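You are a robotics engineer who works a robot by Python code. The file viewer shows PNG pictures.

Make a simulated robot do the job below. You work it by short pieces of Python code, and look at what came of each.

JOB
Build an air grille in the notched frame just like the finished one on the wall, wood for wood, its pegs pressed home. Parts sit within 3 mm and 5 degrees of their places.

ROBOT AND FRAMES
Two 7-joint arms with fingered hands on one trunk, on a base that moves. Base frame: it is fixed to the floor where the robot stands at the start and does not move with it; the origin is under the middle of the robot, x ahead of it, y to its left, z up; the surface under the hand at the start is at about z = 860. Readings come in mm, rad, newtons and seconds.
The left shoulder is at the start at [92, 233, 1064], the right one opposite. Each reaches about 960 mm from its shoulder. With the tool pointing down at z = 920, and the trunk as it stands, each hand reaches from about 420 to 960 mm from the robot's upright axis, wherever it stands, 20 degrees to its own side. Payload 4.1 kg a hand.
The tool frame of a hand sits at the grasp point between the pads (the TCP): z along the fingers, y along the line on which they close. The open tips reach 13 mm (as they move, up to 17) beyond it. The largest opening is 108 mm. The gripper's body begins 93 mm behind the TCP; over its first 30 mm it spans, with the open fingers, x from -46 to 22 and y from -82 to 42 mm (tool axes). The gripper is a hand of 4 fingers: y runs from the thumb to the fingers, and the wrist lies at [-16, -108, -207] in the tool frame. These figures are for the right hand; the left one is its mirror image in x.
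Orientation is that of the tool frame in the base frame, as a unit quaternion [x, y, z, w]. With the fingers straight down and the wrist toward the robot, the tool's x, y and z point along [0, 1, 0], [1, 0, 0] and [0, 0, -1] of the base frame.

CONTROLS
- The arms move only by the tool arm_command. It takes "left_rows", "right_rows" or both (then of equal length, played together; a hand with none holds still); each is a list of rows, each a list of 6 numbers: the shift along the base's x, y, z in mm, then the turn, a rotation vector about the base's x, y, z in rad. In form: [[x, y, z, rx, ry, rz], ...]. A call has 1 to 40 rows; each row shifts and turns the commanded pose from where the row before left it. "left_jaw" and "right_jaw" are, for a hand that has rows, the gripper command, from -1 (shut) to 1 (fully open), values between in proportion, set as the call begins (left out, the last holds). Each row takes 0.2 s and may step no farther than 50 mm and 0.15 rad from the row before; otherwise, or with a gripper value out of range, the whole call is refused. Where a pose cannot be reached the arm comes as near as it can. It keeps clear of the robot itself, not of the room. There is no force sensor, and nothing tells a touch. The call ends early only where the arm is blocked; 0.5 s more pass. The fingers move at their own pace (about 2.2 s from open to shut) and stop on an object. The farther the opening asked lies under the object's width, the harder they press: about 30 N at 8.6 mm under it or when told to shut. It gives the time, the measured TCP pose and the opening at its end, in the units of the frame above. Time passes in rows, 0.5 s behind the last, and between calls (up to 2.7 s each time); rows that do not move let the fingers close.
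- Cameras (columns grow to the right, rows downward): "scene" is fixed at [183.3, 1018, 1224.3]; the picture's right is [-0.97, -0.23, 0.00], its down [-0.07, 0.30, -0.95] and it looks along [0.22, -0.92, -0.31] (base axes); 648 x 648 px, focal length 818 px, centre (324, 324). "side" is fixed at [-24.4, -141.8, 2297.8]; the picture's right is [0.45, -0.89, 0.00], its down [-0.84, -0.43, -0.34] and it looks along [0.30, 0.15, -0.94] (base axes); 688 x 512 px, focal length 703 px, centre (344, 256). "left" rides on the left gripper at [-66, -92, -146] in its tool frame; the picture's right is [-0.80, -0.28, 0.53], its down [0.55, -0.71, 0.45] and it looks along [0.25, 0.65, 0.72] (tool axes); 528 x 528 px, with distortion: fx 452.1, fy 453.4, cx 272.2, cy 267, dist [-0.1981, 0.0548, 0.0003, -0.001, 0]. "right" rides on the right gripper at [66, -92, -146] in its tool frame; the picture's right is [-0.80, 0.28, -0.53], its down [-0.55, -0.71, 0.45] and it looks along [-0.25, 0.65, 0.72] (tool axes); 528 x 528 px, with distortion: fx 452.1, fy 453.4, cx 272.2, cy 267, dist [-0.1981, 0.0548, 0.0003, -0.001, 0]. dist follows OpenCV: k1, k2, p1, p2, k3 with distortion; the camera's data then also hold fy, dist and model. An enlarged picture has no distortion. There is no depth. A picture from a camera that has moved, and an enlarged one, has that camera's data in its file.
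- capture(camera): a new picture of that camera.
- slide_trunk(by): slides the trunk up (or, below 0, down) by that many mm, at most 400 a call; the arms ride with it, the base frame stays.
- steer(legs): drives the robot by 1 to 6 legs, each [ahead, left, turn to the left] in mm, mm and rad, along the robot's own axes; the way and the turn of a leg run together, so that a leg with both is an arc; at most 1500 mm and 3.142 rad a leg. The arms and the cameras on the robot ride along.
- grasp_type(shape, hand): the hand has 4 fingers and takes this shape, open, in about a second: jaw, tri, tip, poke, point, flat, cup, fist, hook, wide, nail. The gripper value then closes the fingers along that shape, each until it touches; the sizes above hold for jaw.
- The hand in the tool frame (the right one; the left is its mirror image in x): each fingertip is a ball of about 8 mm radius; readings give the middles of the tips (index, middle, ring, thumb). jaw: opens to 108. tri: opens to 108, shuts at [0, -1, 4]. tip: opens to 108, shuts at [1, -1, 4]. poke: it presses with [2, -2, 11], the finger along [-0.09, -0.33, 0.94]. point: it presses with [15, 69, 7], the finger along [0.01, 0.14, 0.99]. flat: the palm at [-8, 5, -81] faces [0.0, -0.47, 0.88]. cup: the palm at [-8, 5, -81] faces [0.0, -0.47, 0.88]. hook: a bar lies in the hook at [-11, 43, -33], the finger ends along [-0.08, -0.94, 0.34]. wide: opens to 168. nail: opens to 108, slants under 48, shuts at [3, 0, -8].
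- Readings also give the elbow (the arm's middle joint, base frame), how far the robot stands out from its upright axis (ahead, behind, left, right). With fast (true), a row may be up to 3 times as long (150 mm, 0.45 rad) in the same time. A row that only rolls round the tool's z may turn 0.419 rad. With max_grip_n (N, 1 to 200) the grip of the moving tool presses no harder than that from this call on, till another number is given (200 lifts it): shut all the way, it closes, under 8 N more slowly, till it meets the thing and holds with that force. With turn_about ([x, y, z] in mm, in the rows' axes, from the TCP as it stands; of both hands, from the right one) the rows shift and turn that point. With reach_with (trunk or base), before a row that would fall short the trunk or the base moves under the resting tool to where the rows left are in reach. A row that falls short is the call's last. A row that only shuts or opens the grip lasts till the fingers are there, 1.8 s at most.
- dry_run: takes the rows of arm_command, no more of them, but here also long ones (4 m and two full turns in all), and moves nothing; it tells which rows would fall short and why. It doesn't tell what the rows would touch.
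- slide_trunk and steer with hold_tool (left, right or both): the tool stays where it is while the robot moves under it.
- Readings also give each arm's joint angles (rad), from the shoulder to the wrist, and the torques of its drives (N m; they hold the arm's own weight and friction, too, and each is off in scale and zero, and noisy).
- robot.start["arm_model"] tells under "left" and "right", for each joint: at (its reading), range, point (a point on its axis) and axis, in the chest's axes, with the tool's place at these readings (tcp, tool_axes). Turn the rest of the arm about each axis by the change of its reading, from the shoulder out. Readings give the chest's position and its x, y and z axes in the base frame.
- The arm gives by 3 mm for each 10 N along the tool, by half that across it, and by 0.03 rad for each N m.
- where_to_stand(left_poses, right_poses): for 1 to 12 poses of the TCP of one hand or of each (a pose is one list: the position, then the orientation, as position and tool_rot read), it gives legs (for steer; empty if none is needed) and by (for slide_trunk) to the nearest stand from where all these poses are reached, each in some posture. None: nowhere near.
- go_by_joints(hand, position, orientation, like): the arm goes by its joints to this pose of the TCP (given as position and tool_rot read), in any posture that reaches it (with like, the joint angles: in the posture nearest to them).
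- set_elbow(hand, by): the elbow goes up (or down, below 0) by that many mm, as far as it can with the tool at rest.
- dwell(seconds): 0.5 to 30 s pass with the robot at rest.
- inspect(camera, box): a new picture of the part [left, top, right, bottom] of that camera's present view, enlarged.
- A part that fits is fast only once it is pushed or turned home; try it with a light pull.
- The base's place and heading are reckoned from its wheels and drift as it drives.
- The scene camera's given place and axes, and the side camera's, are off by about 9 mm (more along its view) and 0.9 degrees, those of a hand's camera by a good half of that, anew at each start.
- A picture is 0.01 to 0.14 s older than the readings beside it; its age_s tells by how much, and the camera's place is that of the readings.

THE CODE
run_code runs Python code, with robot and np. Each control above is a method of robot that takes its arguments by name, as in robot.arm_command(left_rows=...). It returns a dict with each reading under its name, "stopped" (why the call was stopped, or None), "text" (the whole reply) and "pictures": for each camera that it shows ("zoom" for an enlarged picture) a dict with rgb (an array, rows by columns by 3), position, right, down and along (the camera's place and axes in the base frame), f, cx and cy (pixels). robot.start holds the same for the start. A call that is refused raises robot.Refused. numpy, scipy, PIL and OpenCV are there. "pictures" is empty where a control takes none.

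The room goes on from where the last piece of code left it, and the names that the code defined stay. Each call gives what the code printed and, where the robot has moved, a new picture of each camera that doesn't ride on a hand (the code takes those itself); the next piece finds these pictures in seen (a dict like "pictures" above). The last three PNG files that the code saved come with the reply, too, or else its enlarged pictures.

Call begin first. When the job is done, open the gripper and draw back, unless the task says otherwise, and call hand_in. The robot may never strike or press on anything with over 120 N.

Request:
begin()

```text
The code runs in /workdir/runs/start0.
clock: 0.0
left_position: [487.1, 279.5, 1190.3]
left_tool_rot: [0.707, 0.707, 0.0, 0.0]
left_finger_gap: 107.7
left_shape: jaw
left_fingertips: [[-8.9, 60.8, 3.9], [10.3, 62.2, 3.9], [27.6, 61.7, 0.4], [6.9, -60.7, 2.4]]
left_joint angles: [1.548, 1.335, -0.459, 1.792, -1.602, 1.977, -2.358]
left_joint torques: [15.47, 5.08, 5.62, -4.35, -0.02, -0.59, 0.21]
left_elbow: [301.2, 536.1, 1179.2]
right_position: [649.4, -181.6, 1090.6]
right_tool_rot: [0.707, 0.707, 0.0, -0.001]
right_finger_gap: 107.7
right_shape: jaw
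right_fingertips: [[8.6, 61.3, 3.7], [-9.9, 62.1, 4.1], [-28.0, 61.4, 0.9], [-6.4, -60.7, 1.6]]
right_joint angles: [1.62, 1.077, -0.902, 1.574, -1.812, 1.618, -2.327]
right_joint torques: [19.08, 5.64, 12.25, -2.37, 0.21, -0.24, 0.23]
right_elbow: [379.1, -462.5, 1169.6]
trunk travel left (down, up): [-550.0, 390.0]
robot x, y, heading: [3.7, -0.9, -0.001]
stands out: [731.0, 289.0, 617.0, 541.0]
chest position: [4.6, 1.1, 1042.0]
chest axes: [[1.0, 0.0, -0.004], [0.0, 1.0, -0.0004], [0.004, 0.0004, 1.0]]
at 0 s; pictures: scene, side
```

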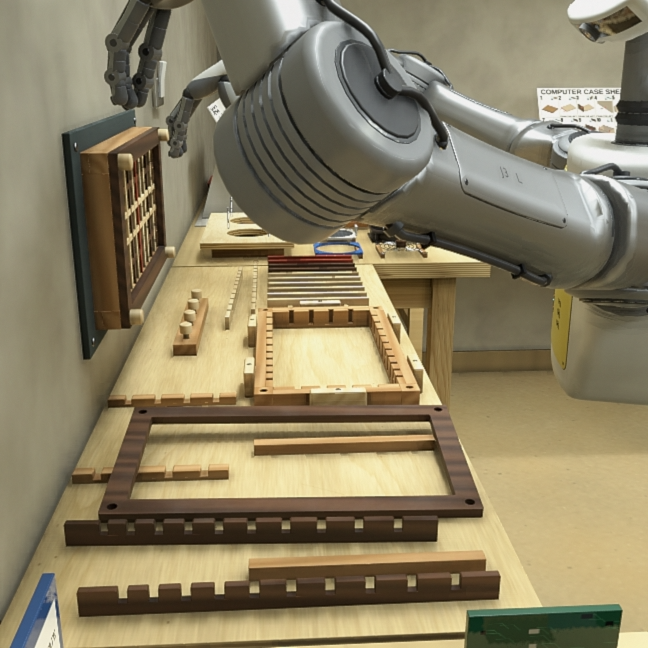

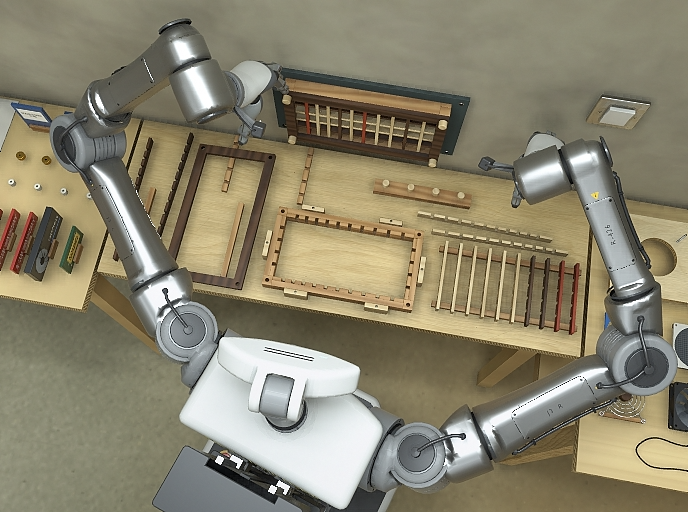

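```python
from PIL import Image
import cv2, json
print(robot.start.keys())
print(robot.start['arm_model'])
for k,v in robot.start['pictures'].items():
    print(k,{a:b for a,b in v.items() if a!='rgb'})
def save(p,name):
    Image.fromarray(p['rgb'] if isinstance(p,dict) else p).save(name)
r=robot.inspect(camera='side',box=[260,55,480,185]); save(r['pictures']['zoom'],'a.png'); print(r['text'])
r=robot.inspect(camera='side',box=[400,160,600,350]); save(r['pictures']['zoom'],'b.png')
r=robot.inspect(camera='side',box=[250,140,450,330]); save(r['pictures']['zoom'],'c.png')
```

```text
dict_keys(['stopped', 'text', 'clock', 'left_position', 'left_tool_rot', 'left_finger_gap', 'left_shape', 'left_fingertips', 'left_joint angles', 'left_joint torques', 'left_elbow', 'right_position', 'right_tool_rot', 'right_finger_gap', 'right_shape', 'right_fingertips', 'right_joint angles', 'right_joint torques', 'right_elbow', 'trunk travel left (down, up)', 'robot x, y, heading', 'stands out', 'chest position', 'chest axes', 'pictures', 'arm_model'])
{'left': {'at': [1.54758, 1.33553, -0.45937, 1.79228, -1.60204, 1.97728, -2.35881], 'range': [[-1.15192, 2.96706], [-0.40143, 2.56563], [-2.56563, 2.56563], [0.03491, 2.51327], [-2.86234, 2.86234], [-2.00713, 2.00713], [-3.00197, 3.00197]], 'point': [[65.8, 165.2, 0.6], [87.5, 232.5, 21.0], [145.9, 327.3, 49.2], [294.9, 533.4, 139.6], [342.6, 487.0, 227.5], [368.4, 295.3, 358.8], [401.8, 295.3, 315.1]], 'axis': [[0.0012, -0.9552, -0.2959], [0.0193, -0.2958, 0.955], [-0.509, -0.8251, -0.2453], [0.7628, -0.3003, -0.5727], [-0.2773, 0.6481, -0.7093], [0.5601, 0.7089, 0.4288], [-0.6074, -0.0006, 0.7944]], 'slides': [False, False, False, False, False, False, False], 'tcp': [478.1, 279.2, 152.6], 'tool_axes': [[-0.0003, 1.0, 0.0005], [1.0, 0.0003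, 0.007], [0.007, 0.0005, -1.0]]}, 'right': {'at': [1.61949, 1.07722, -0.90216, 1.57411, -1.81165, 1.61792, -2.326], 'range': [[-1.15192, 2.96706], [-0.40143, 2.56563], [-2.56563, 2.56563], [0.03491, 2.51327], [-2.86234, 2.86234], [-2.00713, 2.00713], [-3.00197, 3.00197]], 'point': [[65.8, -166.1, 0.5], [87.4, -233.0, 22.3], [169.1, -308.7, 50.3], [376.0, -462.7, 129.7], [452.9, -406.6, 185.3], [530.9, -198.7, 258.3], [564.3, -198.7, 214.6]], 'axis': [[-0.0012, -0.9555, 0.2951], [0.0526, -0.2948, -0.9541], [0.711, -0.6598, 0.243], [-0.4759, -0.1972, 0.8571], [0.5153, 0.7273, 0.4534], [-0.5786, 0.6855, -0.442], [0.6073, 0.0004, -0.7945]], 'slides': [False, False, False, False, False, False, False], 'tcp': [640.5, -182.4, 52.1], 'tool_axes': [[-0.0002, 1.0, 0.0004], [1.0, 0.0002, 0.0069], [0.0069, 0.0004, -1.0]]}}
scene {'position': array([ 183.3, 1018. , 1224.3]), 'right': array([-0.9725, -0.2327,  0.    ]), 'down': array([-0.073 ,  0.3049, -0.9496]), 'along': array([ 0.221 , -0.9235, -0.3135]), 'f': 818.3, 'cx': 324.0, 'cy': 324.0, 'age_s': 0.093}
right {'position': array([ 556.8, -116.3, 1235.9]), 'right': array([ 0.2836, -0.797 ,  0.5332]), 'down': array([-0.7052, -0.5501, -0.4473]), 'along': array([ 0.6497, -0.2493, -0.7181]), 'f': 452.1, 'cx': 272.2, 'cy': 267.0, 'fy': 453.4, 'dist': array([-0.1981,  0.0548,  0.0003, -0.001 ,  0.    ]), 'model': 'radial', 'age_s': 0.025}
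left {'position': array([ 396.2,  213.7, 1337.2]), 'right': array([-0.2838, -0.7975, -0.5323]), 'down': array([-0.7062,  0.5494, -0.4466]), 'along': array([ 0.6487,  0.2491, -0.7191]), 'f': 452.1, 'cx': 272.2, 'cy': 267.0, 'fy': 453.4, 'dist': array([-0.1981,  0.0548,  0.0003, -0.001 ,  0.    ]), 'model': 'radial', 'age_s': 0.032}
side {'position': array([ -24.4, -141.8, 2297.8]), 'right': array([ 0.4543, -0.8908,  0.    ]), 'down': array([-0.8382, -0.4275, -0.3387]), 'along': array([ 0.3018,  0.1539, -0.9409]), 'f': 703.4, 'cx': 344.0, 'cy': 256.0, 'age_s': 0.091}
3.13 times; it has an f, cx and cy of its own
at 0 s; pictures: a.png, b.png, c.png
```

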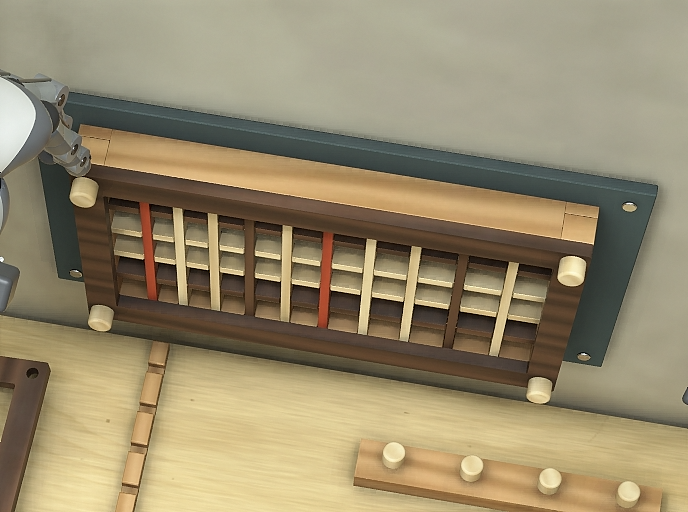

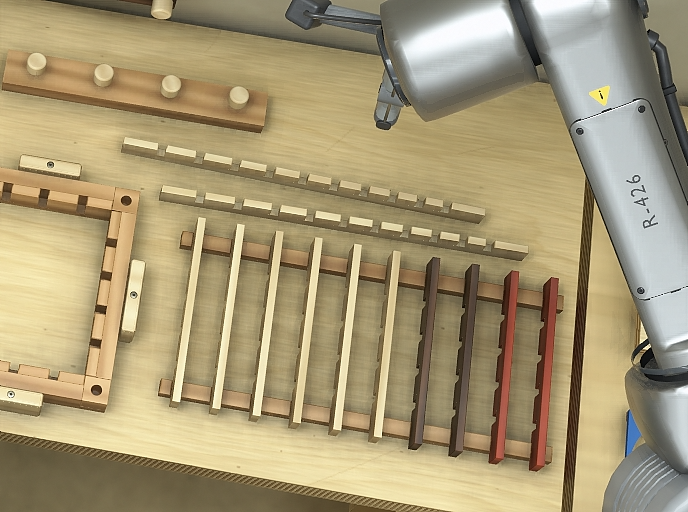

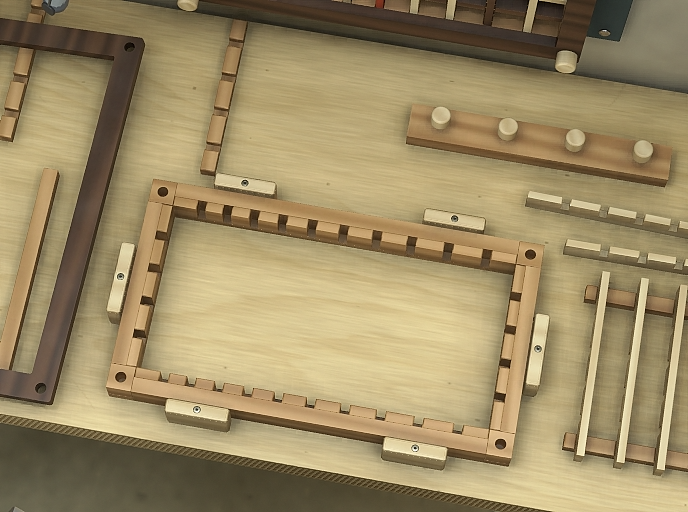

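```python
r=robot.inspect(camera='side',box=[100,120,330,310]); save(r['pictures']['zoom'],'a.png')
r=robot.inspect(camera='scene',box=[50,370,520,640]); save(r['pictures']['zoom'],'b.png')
r=robot.inspect(camera='scene',box=[160,230,440,420]); save(r['pictures']['zoom'],'c.png')
```

```text
at 0 s; pictures: a.png, b.png, c.png
```

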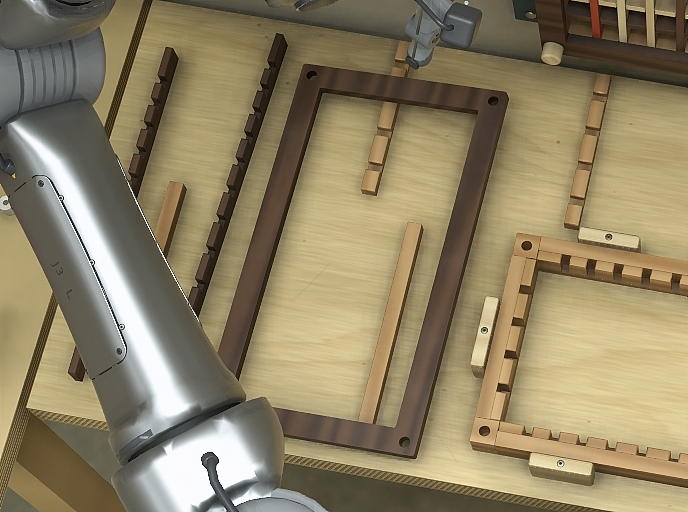

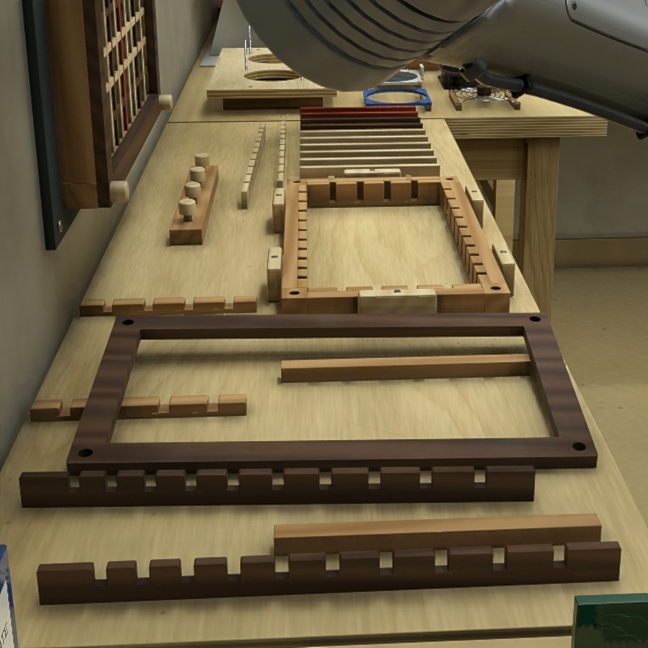

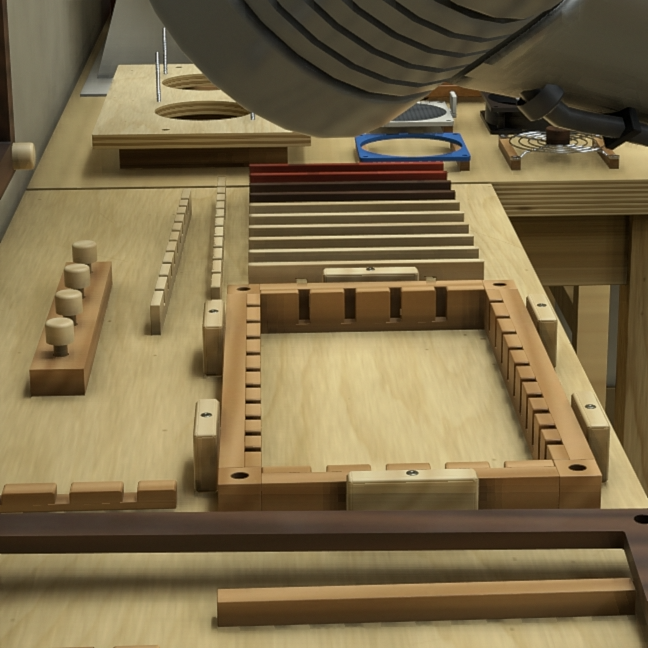

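```python
r=robot.capture(camera='left'); save(r['pictures']['left'],'a.png')
r=robot.capture(camera='right'); save(r['pictures']['right'],'b.png')
r=robot.inspect(camera='scene',box=[40,100,220,370]); save(r['pictures']['zoom'],'c.png')
```

```text
at 0 s; pictures: a.png, b.png, c.png
```

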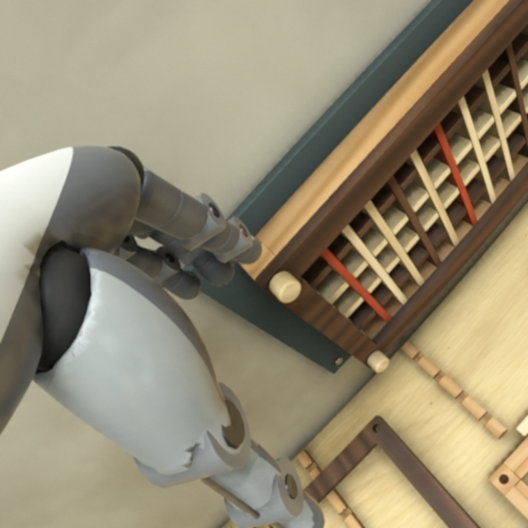

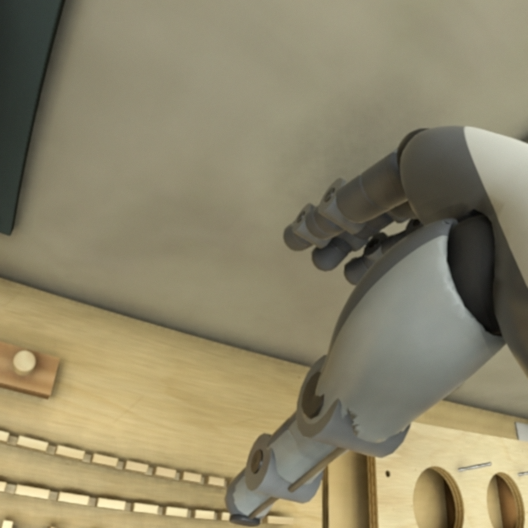

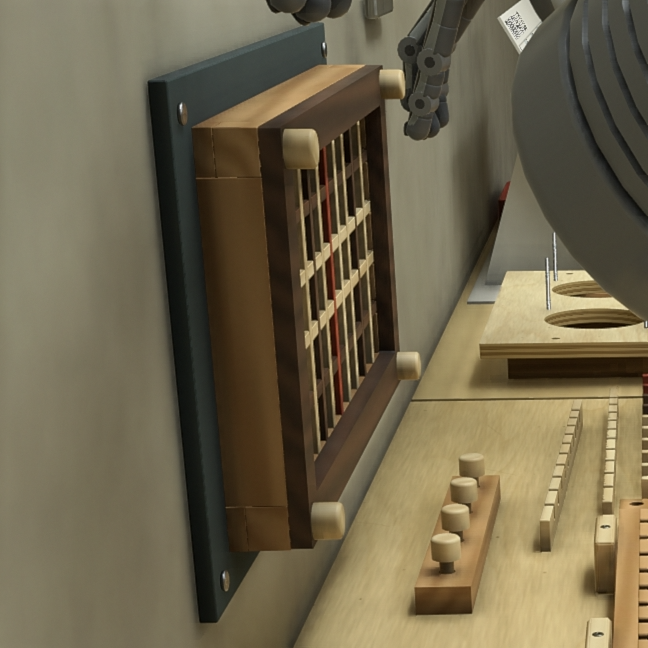

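```python
import time
from scipy.spatial.transform import Rotation as Rot
from scipy.optimize import least_squares
np.set_printoptions(precision=2,suppress=True,linewidth=160)
def ray(c,u,v):
    if 'dist' in c and c.get('dist') is not None:
        K=np.array([[c['f'],0,c['cx']],[0,c.get('fy',c['f']),c['cy']],[0,0,1.]])
        x,y=cv2.undistortPointsIter(np.array([[[u,v]]],float),K,np.array(c['dist'],float),None,None,(3,50,1e-9))[0,0]
    else:
        x=(u-c['cx'])/c['f']; y=(v-c['cy'])/c.get('fy',c['f'])
    d=x*np.array(c['right'])+y*np.array(c['down'])+np.array(c['along'])
    return np.array(c['position'],float),d/np.linalg.norm(d)
def onz(c,u,v,z):
    o,d=ray(c,u,v); return o+d*(z-o[2])/d[2]
def proj(c,P):
    P=np.atleast_2d(P)-np.array(c['position'])
    x=P@np.array(c['right']);y=P@np.array(c['down']);z=P@np.array(c['along'])
    x=x/z;y=y/z
    if 'dist' in c and c.get('dist') is not None:
        k1,k2,p1,p2,k3=c['dist']; r2=x*x+y*y; g=1+k1*r2+k2*r2*r2+k3*r2**3
        x,y=x*g+2*p1*x*y+p2*(r2+2*x*x), y*g+p1*(r2+2*y*y)+2*p2*x*y
    return np.c_[x*c['f']+c['cx'],y*c.get('fy',c['f'])+c['cy']]
def tri(obs):
    A=np.zeros((3,3));b=np.zeros(3)
    for c,u,v in obs:
        o,d=ray(c,u,v);M=np.eye(3)-np.outer(d,d);A+=M;b+=M@o
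    P=np.linalg.solve(A,b)
    return P,[float(np.linalg.norm(np.cross(P-ray(c,u,v)[0],ray(c,u,v)[1]))) for c,u,v in obs]
S=robot.start['pictures']['side'];C=robot.start['pictures']['scene']
zs=robot.inspect(camera='side',box=[250,140,450,330])['pictures']['zoom']
zc=robot.inspect(camera='scene',box=[160,230,440,420])['pictures']['zoom']
print({a:b for a,b in zs.items() if a!='rgb'})
H=[]
for (a,b) in [((162.5,191.5),(239,475)),((530,254.5),(243,289)),((500.5,443.5),(499,284)),((120.5,377),(577,467))]:
    P,e=tri([(zs,*a),(zc,*b)]);print(P,e);H.append(P)
H=np.array(H)
for i in range(4):
    d=H[(i+1)%4]-H[i];print(np.linalg.norm(d),np.degrees(np.arctan2(d[1],d[0])))
```

```text
{'position': array([ -24.4, -141.8, 2297.8]), 'right': array([ 0.45, -0.89,  0.  ]), 'down': array([-0.84, -0.43, -0.34]), 'along': array([ 0.3 ,  0.15, -0.94]), 'f': 1895.4, 'cx': 327.8, 'cy': 312.6, 'age_s': 0.091}
[445.73 251.8  888.88] [13.177816867875935, 13.177816867875913]
[532.95 -35.02 885.34] [12.538625265141041, 12.538625265141048]
[381.66 -79.48 884.92] [11.506163707131256, 11.506163707131186]
[294.59 207.73 888.25] [11.674600441260353, 11.67460044126032]
299.809765354212 -73.08707982558794
157.683702304579 -163.62083271851995
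300.13860501298905 106.86639126920247
157.44416144052 16.257791129112928
at 0 s; pictures: 011_zoom.png, 012_zoom.png
```

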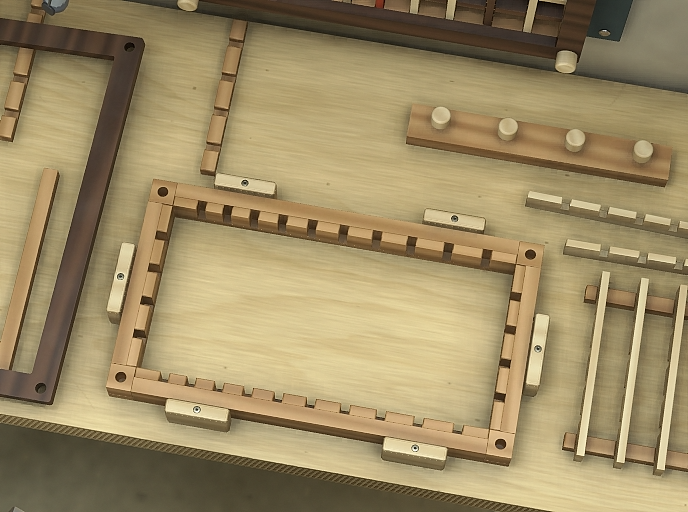

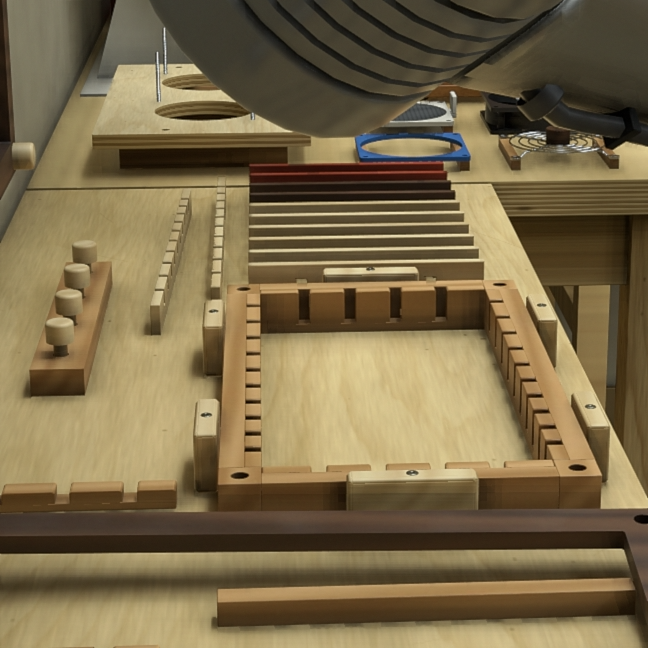

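```python
TH=np.radians(16.8); O=np.array([414.,86.,0])
def Rz(a): return Rot.from_euler('z',a).as_matrix()
def B2W(p): return np.asarray(p,float)@Rz(TH).T+O
def W2B(p): return (np.asarray(p,float)-O)@Rz(TH)
def ortho(c,z,xr,yr,s=1.,grid=50,T=None):
    T=T or B2W
    xs=np.arange(xr[1],xr[0],-1/s);ys=np.arange(yr[1],yr[0],-1/s)
    X,Y=np.meshgrid(xs,ys,indexing='ij')
    P=T(np.c_[X.ravel(),Y.ravel(),np.full(X.size,z)])
    uv=proj(c,P).astype(np.float32)
    q=P-np.array(c['position']); zz=q@np.array(c['along']); rr=np.linalg.norm(q,axis=1)
    uv[zz<0.68*rr]=-100
    uv=uv.reshape(*X.shape,2)
    im=cv2.remap(c['rgb'],uv[...,0],uv[...,1],cv2.INTER_CUBIC)
    if grid:
        for x in np.arange(np.ceil(xr[0]/grid)*grid,xr[1],grid):
            r=int(round((xr[1]-x)*s));cv2.line(im,(0,r),(8,r),(0,0,255),1);cv2.putText(im,'%d'%x,(10,r+4),0,0.35,(0,0,255),1)
        for y in np.arange(np.ceil(yr[0]/grid)*grid,yr[1],grid):
            r=int(round((yr[1]-y)*s));cv2.line(im,(r,0),(r,8),(0,0,255),1);cv2.putText(im,'%d'%y,(r-10,20),0,0.35,(0,0,255),1)
    return im
save(ortho(S,860,(-700,350),(-800,800),0.8,100),'a.png')
z2=robot.inspect(camera='side',box=[90,60,600,400])['pictures']['zoom']
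save(ortho(z2,870,(-150,300),(-550,550),1.3,50),'b.png')
print(W2B([0,0,0]),W2B(robot.start['left_position']),W2B(robot.start['right_position']))
```

```text
[-421.19   37.33    0.  ] [ 125.91  164.11 1190.3 ] [ 148.01 -324.22 1090.6 ]
at 0 s; pictures: a.png, b.png
```

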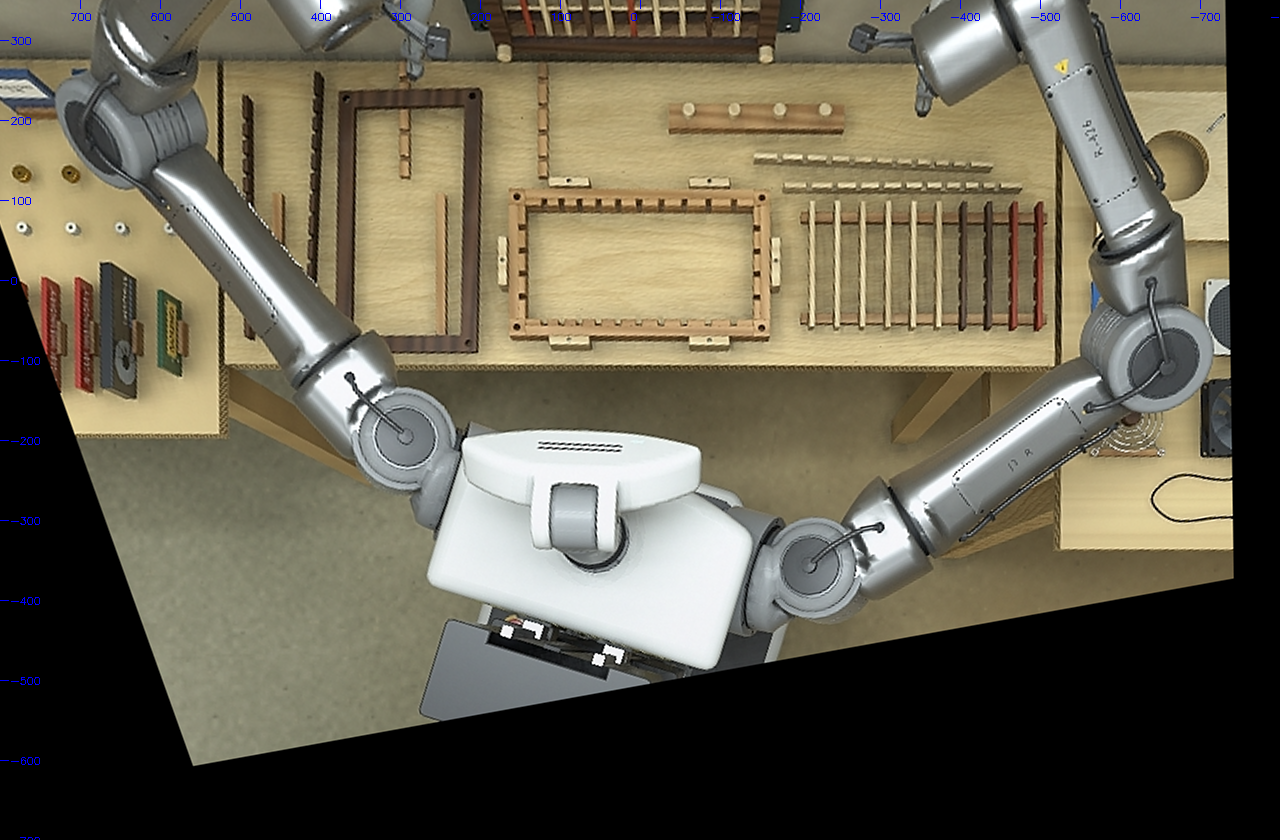

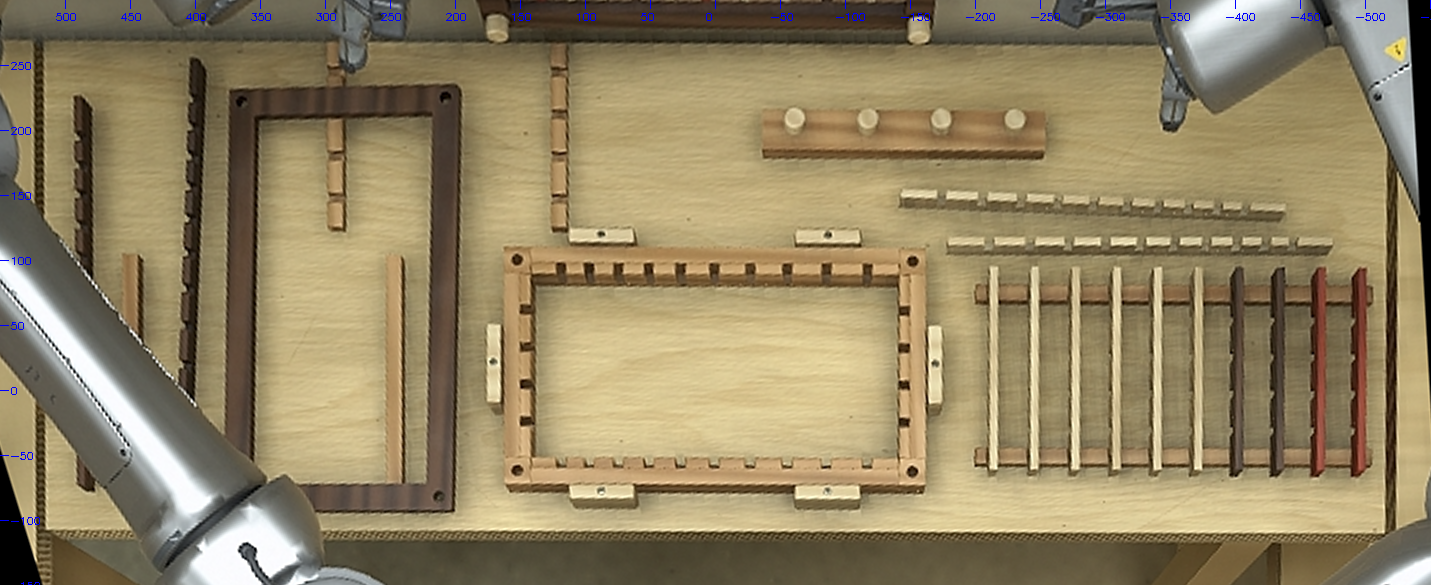

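```python
AM=robot.start['arm_model']
def fk(h,q,pts=False):
    m=AM[h];R=np.eye(3);t=np.zeros(3);PP=[];AA=[]
    for i in range(7):
        a=np.array(m['axis'][i]);a=a/np.linalg.norm(a);p=np.array(m['point'][i])
        PP.append(R@p+t);AA.append(R@a)
        Ri=Rot.from_rotvec(a*(q[i]-m['at'][i])).as_matrix()
        t=R@(p-Ri@p)+t;R=R@Ri
    P=R@np.array(m['tcp'])+t;M=R@np.array(m['tool_axes']).T
    return (P,M,np.array(PP),np.array(AA)) if pts else (P,M)
R0=np.array([[0,1,0],[1,0,0],[0,0,-1.]]).T
def ik(h,P,M,q0,it=150):
    rg=np.array(AM[h]['range']);q=np.array(q0,float);mid=rg.mean(1);hw=(rg[:,1]-rg[:,0])/2
    for k in range(it):
        p,m,PP,AA=fk(h,q,True)
        e=np.r_[(P-p)/300,Rot.from_matrix(M@m.T).as_rotvec()]
        J=np.r_[np.cross(AA,p-PP).T/300,AA.T]
        Ji=J.T@np.linalg.inv(J@J.T+1e-3*np.eye(6))
        s=(q-mid)/hw
        dq=Ji@e+(np.eye(7)-Ji@J)@(-0.3*s**5)*(k<it-15)
        dq*=min(1,0.3/np.abs(dq).max()) if np.abs(dq).max()>0 else 1
        q=np.clip(q+dq,rg[:,0],rg[:,1])
    p,m=fk(h,q)
    return q,np.linalg.norm(P-p),np.linalg.norm(Rot.from_matrix(M@m.T).as_rotvec()),(np.minimum(q-rg[:,0],rg[:,1]-q)).min()
poses={'right':[(10,-495,90),(10,-215,90),(10,100,90),(120,-300,0),(10,0,0),(195,-65,0),(195,-235,0),(-70,150,45),(-70,-150,45),(90,150,45)],
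'left':[(75,485,-90),(100,400,-90),(70,205,-90),(10,0,0),(-40,0,0),(10,0,-90),(-70,0,0),(10,-100,-90)]}
for dist,cz in [(430,1042),(550,1042),(550,1200),(550,1320),(620,1200)]:
    print('dist',dist,'chest z',cz)
    for h in poses:
        out=[]
        for x,y,yaw in poses[h]:
            P=np.array([x+dist,y,890-cz]);M=Rz(np.radians(yaw))@R0
            q,e1,e2,mg=ik(h,P,M,AM[h]['at'],80)
            out.append('%.2f%s'%(mg,'' if e1<2 and e2<0.01 else '!'))
        print('  ',h,out)
```

```text
dist 430 chest z 1042
   right ['0.00!', '0.00!', '0.00!', '0.44', '0.32', '0.76', '0.67', '0.42', '0.00!', '0.79']
   left ['0.00!', '0.00!', '0.00!', '0.32', '0.21', '0.00!', '0.15', '0.00!']
dist 550 chest z 1042
   right ['0.00!', '0.00!', '0.00!', '0.65', '0.64', '0.90', '0.62', '0.71', '0.29', '0.31']
   left ['0.00!', '0.00!', '0.00!', '0.64', '0.50', '0.00!', '0.42', '0.00!']
dist 550 chest z 1200
   right ['0.00!', '0.00!', '0.00!', '0.81', '0.66', '0.86', '0.80', '0.67', '0.36', '0.43']
   left ['0.00!', '0.00!', '0.00!', '0.66', '0.53', '0.00!', '0.45', '0.00!']
dist 550 chest z 1320
   right ['0.00!', '0.00!', '0.00!', '0.60', '0.46', '0.76', '0.81', '0.43', '0.45', '0.43']
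   left ['0.00!', '0.00!', '0.00!', '0.45', '0.42', '0.00!', '0.41', '0.00!']
dist 620 chest z 1200
   right ['0.00!', '0.00!', '0.00!', '0.65', '0.72', '0.74', '0.48', '0.79', '0.45', '0.01']
   left ['0.00!', '0.00!', '0.00!', '0.72', '0.68', '0.00!', '0.64', '0.00!']
at 0 s; pictures: none, as the robot has not moved
```

```python
t0=time.time()
for (x,y,z) in [(560,0,-150),(560,-300,-150),(560,0,-300),(560,-300,-300),(450,0,-300),(450,-300,-300),(700,0,-300),(700,-300,-300)]:
    print((x,y,z))
    for sg in (1,-1):
        q=np.array(AM['right']['at']);out=[]
        for yaw in range(0,181,15):
            q,e1,e2,mg=ik('right',np.array([x,y,z]),Rz(np.radians(sg*yaw))@R0,q,40)
            out.append('%d:%.2f%s'%(sg*yaw,mg,'' if e1<2 and e2<0.01 else '!'))
            if e1>2 or e2>0.01: out.append(str(q));break
        print('   ',' '.join(out))
print(time.time()-t0)
```

```text
(560, 0, -150)
    0:0.64 15:0.62 30:0.64 45:0.47 60:0.01 75:0.00! [ 1.24  0.75 -0.9   1.65 -1.55  1.2  -3.  ]
    0:0.64 -15:0.67 -30:0.59 -45:0.52 -60:0.45 -75:0.38 -90:0.31 -105:0.24 -120:0.19 -135:0.15 -150:0.15 -165:0.19 -180:0.26
(560, -300, -150)
    0:0.48 15:0.44 30:0.00 45:0.00! [ 0.7   1.27 -0.39  1.78 -1.53  1.26 -3.  ]
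    0:0.48 -15:0.45 -30:0.46 -45:0.51 -60:0.43 -75:0.37 -90:0.32 -105:0.27 -120:0.23 -135:0.19 -150:0.16 -165:0.15 -180:0.17
(560, 0, -300)
    0:0.66 15:0.63 30:0.65 45:0.71 60:0.12 75:0.00! [ 1.19  0.76 -1.25  1.61 -1.57  0.84 -3.  ]
    0:0.66 -15:0.72 -30:0.65 -45:0.58 -60:0.52 -75:0.45 -90:0.39 -105:0.34 -120:0.29 -135:0.27 -150:0.27 -165:0.30 -180:0.37
(560, -300, -300)
    0:0.49 15:0.55 30:0.13 45:0.00! [ 0.68  1.32 -0.82  1.75 -1.54  0.81 -3.  ]
    0:0.49 -15:0.46 -30:0.48 -45:0.53 -60:0.53 -75:0.48 -90:0.44 -105:0.40 -120:0.36 -135:0.33 -150:0.31 -165:0.31 -180:0.32
(450, 0, -300)
    0:0.37 15:0.32 30:0.31 45:0.35 60:0.42 75:0.41 90:0.25 105:0.18 120:0.15 135:0.13 150:0.11 165:0.02 180:0.00
    0:0.37 -15:0.45 -30:0.55 -45:0.58 -60:0.54 -75:0.50 -90:0.47 -105:0.44 -120:0.43 -135:0.43 -150:0.45 -165:0.50 -180:0.58
(450, -300, -300)
    0:0.15 15:0.21 30:0.30 45:0.00! [ 0.92  1.63 -1.34  2.1  -1.57  0.46 -3.  ]
    0:0.15 -15:0.12 -30:0.13 -45:0.18 -60:0.27 -75:0.36 -90:0.41 -105:0.40 -120:0.39 -135:0.38 -150:0.39 -165:0.40 -180:0.44
(700, 0, -300)
    0:0.80 15:0.86 30:0.54 45:0.00! [ 1.41  0.66 -1.5   1.25 -1.59  0.66 -3.  ]
    0:0.80 -15:0.82 -30:0.76 -45:0.63 -60:0.52 -75:0.40 -90:0.27 -105:0.00! [ 1.58 -0.2  -1.57  0.03 -1.82  1.84 -1.  ]
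(700, -300, -300)
    0:0.73 15:0.26 30:0.00! [ 1.01  1.13 -1.1   1.34 -1.56  0.77 -3.  ]
    0:0.73 -15:0.76 -30:0.75 -45:0.77 -60:0.66 -75:0.56 -90:0.46 -105:0.37 -120:0.28 -135:0.18 -150:0.07 -165:0.00! [ 1.4   0.3  -1.66  0.03 -1.46  2.01 -0.52]
3.0133216381073
at 0 s; pictures: none, as the robot has not moved
```

```python
r=robot.slide_trunk(by=150);print(r['stopped'])
r=robot.steer(legs=[[-126,-75,0],[0,0,TH]]);print(r['text'])
```

```text
None
clock: 5.2
left_position: [268.0, 330.9, 1341.4]
left_tool_rot: [0.6, 0.8, -0.001, 0.0]
left_finger_gap: 107.7
left_shape: jaw
left_fingertips: [[-8.9, 60.8, 3.9], [10.3, 62.2, 3.9], [27.6, 61.7, 0.4], [6.9, -60.7, 2.4]]
left_joint angles: [1.553, 1.332, -0.459, 1.787, -1.602, 1.983, -2.361]
left_joint torques: [15.85, 5.07, 5.67, -4.44, 0.08, -0.61, 0.28]
left_elbow: [16.2, 522.6, 1333.2]
right_position: [551.6, -66.6, 1239.6]
right_tool_rot: [0.599, 0.8, -0.002, 0.0]
right_finger_gap: 107.7
right_shape: jaw
right_fingertips: [[8.6, 61.3, 3.7], [-9.9, 62.1, 4.1], [-28.0, 61.4, 0.9], [-6.4, -60.7, 1.6]]
right_joint angles: [1.623, 1.077, -0.901, 1.571, -1.81, 1.623, -2.328]
right_joint torques: [19.32, 5.98, 12.2, -2.02, 0.11, -0.22, 0.18]
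right_elbow: [374.0, -410.5, 1321.1]
trunk travel left (down, up): [-698.0, 242.0]
robot x, y, heading: [-122.3, -74.0, 0.286]
stands out: [731.0, 289.0, 616.0, 540.0]
chest position: [-118.0, -72.7, 1190.8]
chest axes: [[0.9597, 0.2809, -0.0042], [-0.2809, 0.9597, -0.001], [0.0038, 0.0021, 1.0]]
at 5 s; pictures: scene, side
```

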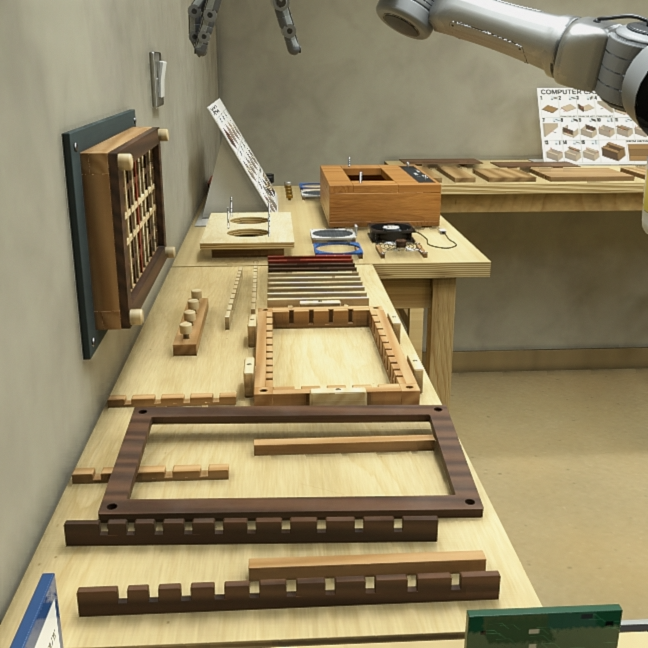

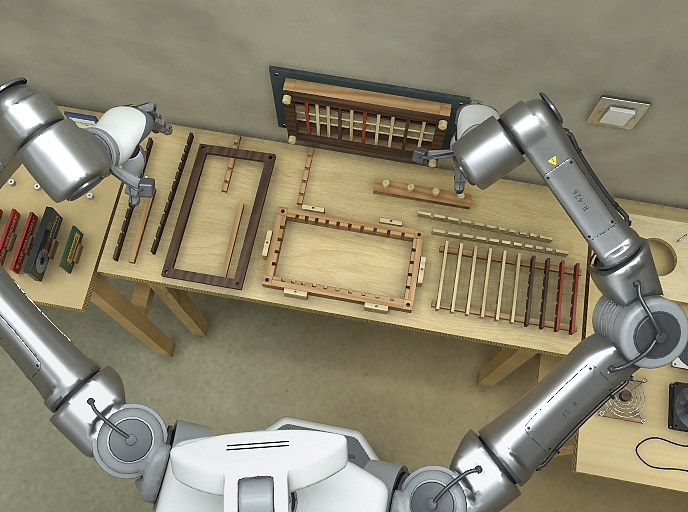

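```python
import pickle,os
ST={}
def upd(r):
    for k,v in r.items():
        if k not in('pictures','text'): ST[k]=v
    if r.get('stopped'): print('STOPPED:',r['stopped'])
    return r
upd(r)
RB=Rz(TH)
def pose(h):
    return W2B(ST[h+'_position']), RB.T@Rot.from_quat(ST[h+'_tool_rot']).as_matrix()
def ori(yaw,pitch=0,roll=0):
    # yaw about z; pitch about tool y; roll about tool x (degrees)
    return Rz(np.radians(yaw))@R0@Rot.from_euler('y',pitch,degrees=True).as_matrix()@Rot.from_euler('x',roll,degrees=True).as_matrix()
def ypr(M):
    a=Rot.from_matrix(R0.T@M).as_euler('ZYX',degrees=True); return np.array([-a[0],a[1],a[2]])
def mkrows(P0,M0,P1,M1,step=30,astep=0.1,n=None):
    d=RB@(np.array(P1,float)-P0);w=RB@Rot.from_matrix(M1@M0.T).as_rotvec()
    n=n or max(1,int(np.ceil(np.linalg.norm(d)/step)),int(np.ceil(np.linalg.norm(w)/astep)))
    return [list(map(float,np.r_[d,w]/n))]*n
def send(h,rows,**kw):
    r=None
    for i in range(0,len(rows),40):
        r=upd(robot.arm_command(**{h+'_rows':rows[i:i+40]},**kw))
        if r['stopped']: print(r['text']); raise RuntimeError('stopped')
    return r
def show(h):
    P,M=pose(h);print(h,'P',P,'ypr',ypr(M),'gap',ST[h+'_finger_gap'],'q',np.array(ST[h+'_joint angles']),'elb',W2B(ST[h+'_elbow']).round())
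def move(h,P=None,M=None,step=30,astep=0.1,jaw=None,v=True,**kw):
    P0,M0=pose(h)
    P=P0 if P is None else np.array(P,float);M=M0 if M is None else M
    if jaw is not None: kw[h+'_jaw']=float(jaw)
    r=send(h,mkrows(P0,M0,P,M,step,astep),**kw)
    if v: show(h)
    return r
def dry(h,wps):
    P0,M0=pose(h);rows=[]
    for P,M in wps:
        rows+=mkrows(P0,M0,P,M,n=1);P0,M0=np.array(P,float),M
    r=robot.dry_run(**{h+'_rows':rows});return r['text']
def toB(p,cam):
    c=dict(p);c['position']=W2B(p['position'])
    for k in('right','down','along'): c[k]=RB.T@np.array(p[k])
    c['cam']=cam
    if cam in('left','right'): c['tcp']=pose(cam)
    return c
def cap(cam):
    return toB(robot.capture(camera=cam)['pictures'][cam],cam)
def zoom(cam,box):
    return toB(robot.inspect(camera=cam,box=[int(round(b)) for b in box])['pictures']['zoom'],cam)
REF={'side':cap('side'),'scene':cap('scene')}
REFZ=[zoom('side',[x,y,x+172,y+128]) for x,y in [(100,125),(100,200),(250,200),(250,125),(400,170),(420,225),(270,65),(330,65)]]
REFC=[zoom('scene',b) for b in [(160,235,380,455),(50,380,290,620),(280,380,520,620),(230,250,430,450)]]
show('left');show('right')
print(dry('right',[((0,-100,1080),ori(0,0,0))]))
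print(dry('right',[((20,-120,1080),ori(0,0,-20))]))
print(ori(0,0,-20))
save(REFZ[0],'a.png');save(REFZ[1],'b.png');save(REFC[1],'c.png')
```

```text
left P [ -68.98  276.65 1341.4 ] ypr [-0.54 -0.07  0.09] gap 107.7 q [ 1.55  1.33 -0.46  1.79 -1.6   1.98 -2.36] elb [-255.  533. 1333.]
right P [  87.62 -185.86 1239.6 ] ypr [-0.45 -0.14  0.18] gap 107.7 q [ 1.62  1.08 -0.9   1.57 -1.81  1.62 -2.33] elb [-182. -464. 1321.]
every row is in reach
right fingertips at the last pose, as now bent (base frame): [[497.0, 15.0, 1077.0], [504.0, -3.0, 1077.0], [509.0, -20.0, 1081.0], [385.0, -35.0, 1079.0]]
every row is in reach
right fingertips at the last pose, as now bent (base frame): [[520.0, 1.0, 1098.0], [526.0, -17.0, 1098.0], [530.0, -34.0, 1102.0], [414.0, -47.0, 1058.0]]
[[ 0.    0.94  0.34]
 [ 1.    0.    0.  ]
 [ 0.    0.34 -0.94]]
at 5 s; pictures: scene, side, a.png, b.png, c.png
```

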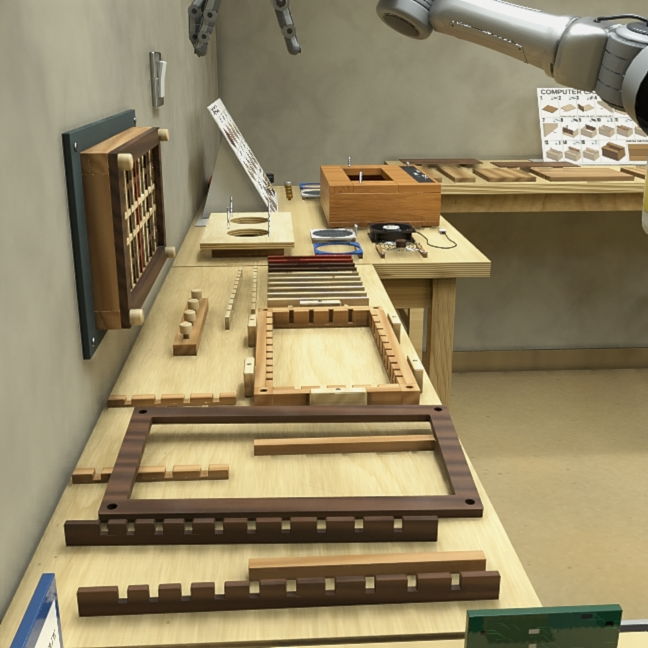

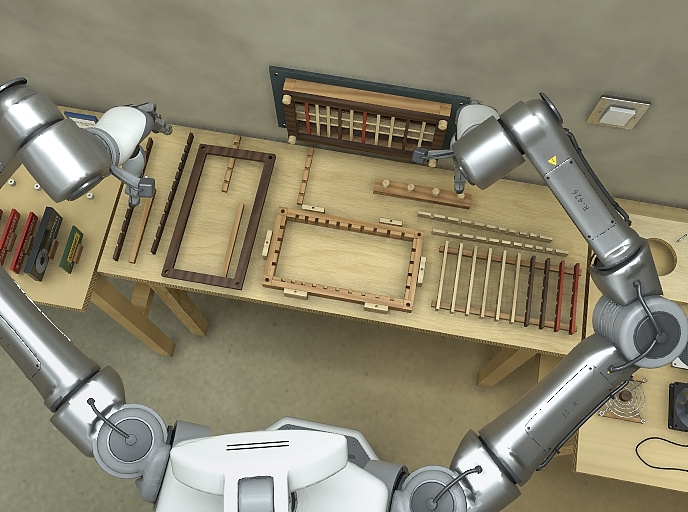

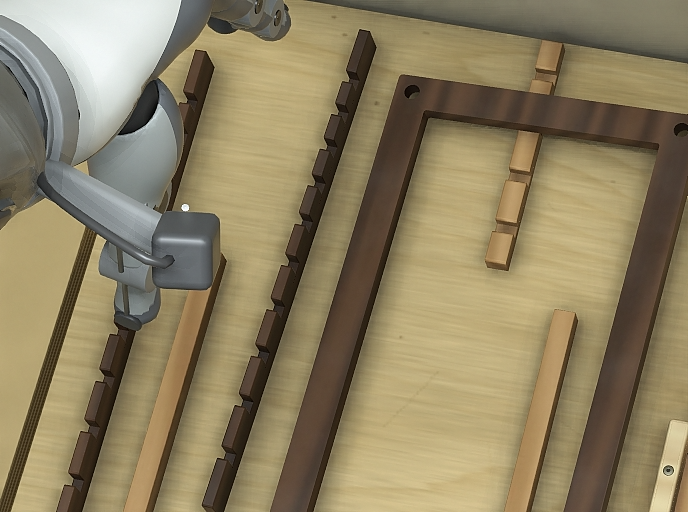

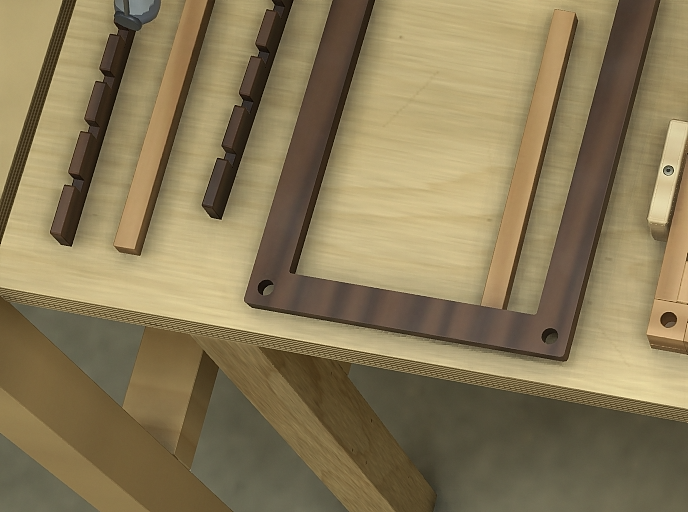

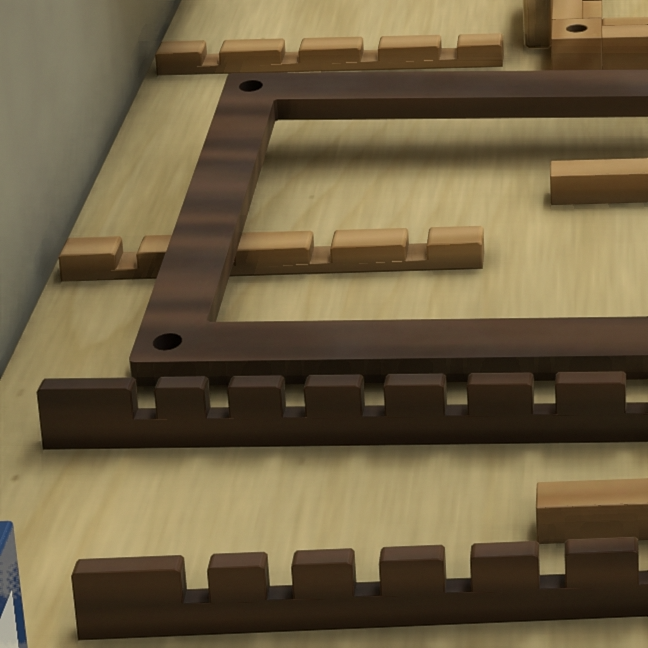

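```python
move('right',(20,-170,1200),ori(0,0,0))
move('right',(20,-130,1080),ori(0,0,-25))
c=cap('right');save(c,'a.png')
uv=proj(c,[[220,0,1020],[220,160,1020],[220,-160,1020]]);print(uv)
```

```text
right P [  19.15 -173.23 1201.3 ] ypr [ 0.03 -0.02 -0.16] gap 107.7 q [ 1.57  1.15 -0.88  1.85 -1.79  1.64 -2.13] elb [-200. -487. 1308.]
right P [  18.55 -128.86 1080.5 ] ypr [ -0.18   0.23 -25.03] gap 107.7 q [ 1.38  1.05 -1.02  2.32 -2.47  1.6  -1.66] elb [-178. -479. 1242.]
[[107.87 163.46]
 [-52.79  54.14]
 [267.33 271.67]]
at 8 s; pictures: scene, side, a.png
```

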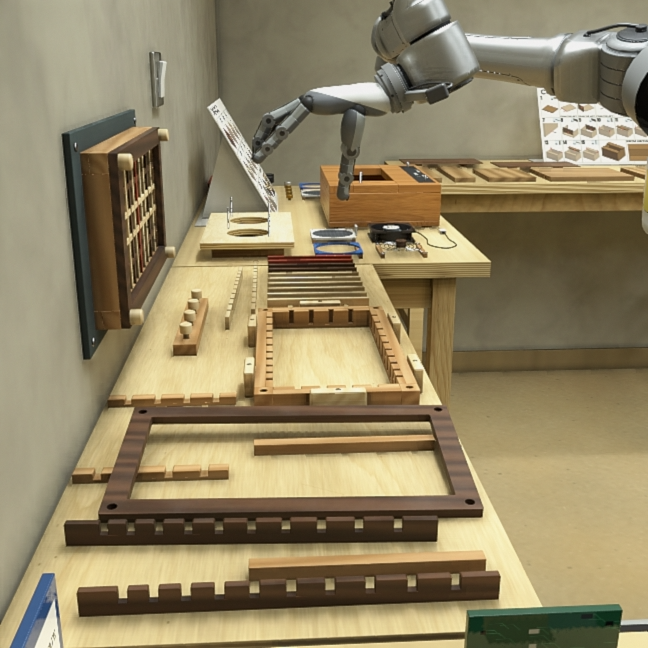

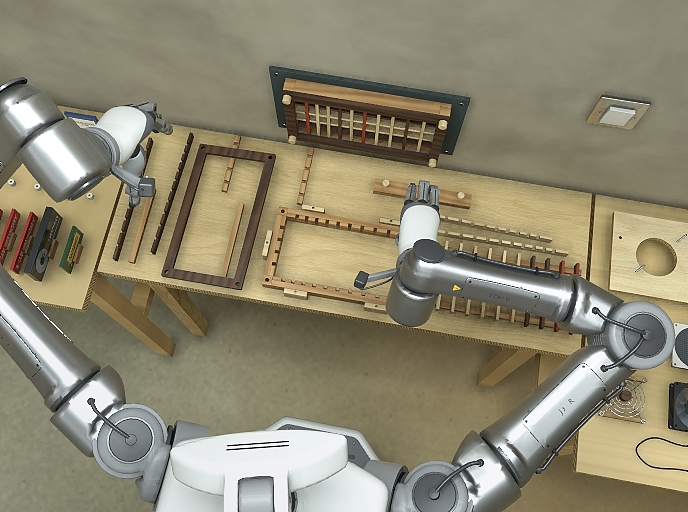

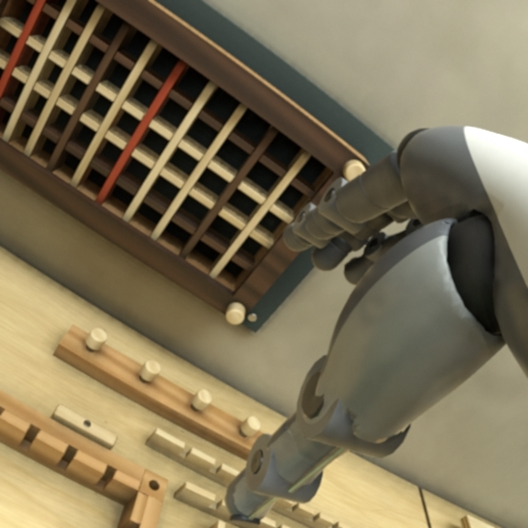

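```python
move('right',(20,-20,1080),ori(0,0,-25))
c=cap('right');save(c,'a.png')
z=zoom('right',[0,60,400,460])
ID=lambda p:p
def wallT(p): return np.c_[np.full(len(p),222.),p[:,1],p[:,0]]
save(ortho(z,0,(900,1140),(-190,190),2.5,50,T=wallT),'b.png')
```

```text
right P [  19.76  -19.65 1081.3 ] ypr [  0.28  -0.32 -24.65] gap 107.7 q [ 1.57  0.74 -1.15  2.16 -2.47  1.75 -1.54] elb [-115. -367. 1259.]
at 10 s; pictures: scene, side, a.png, b.png
```

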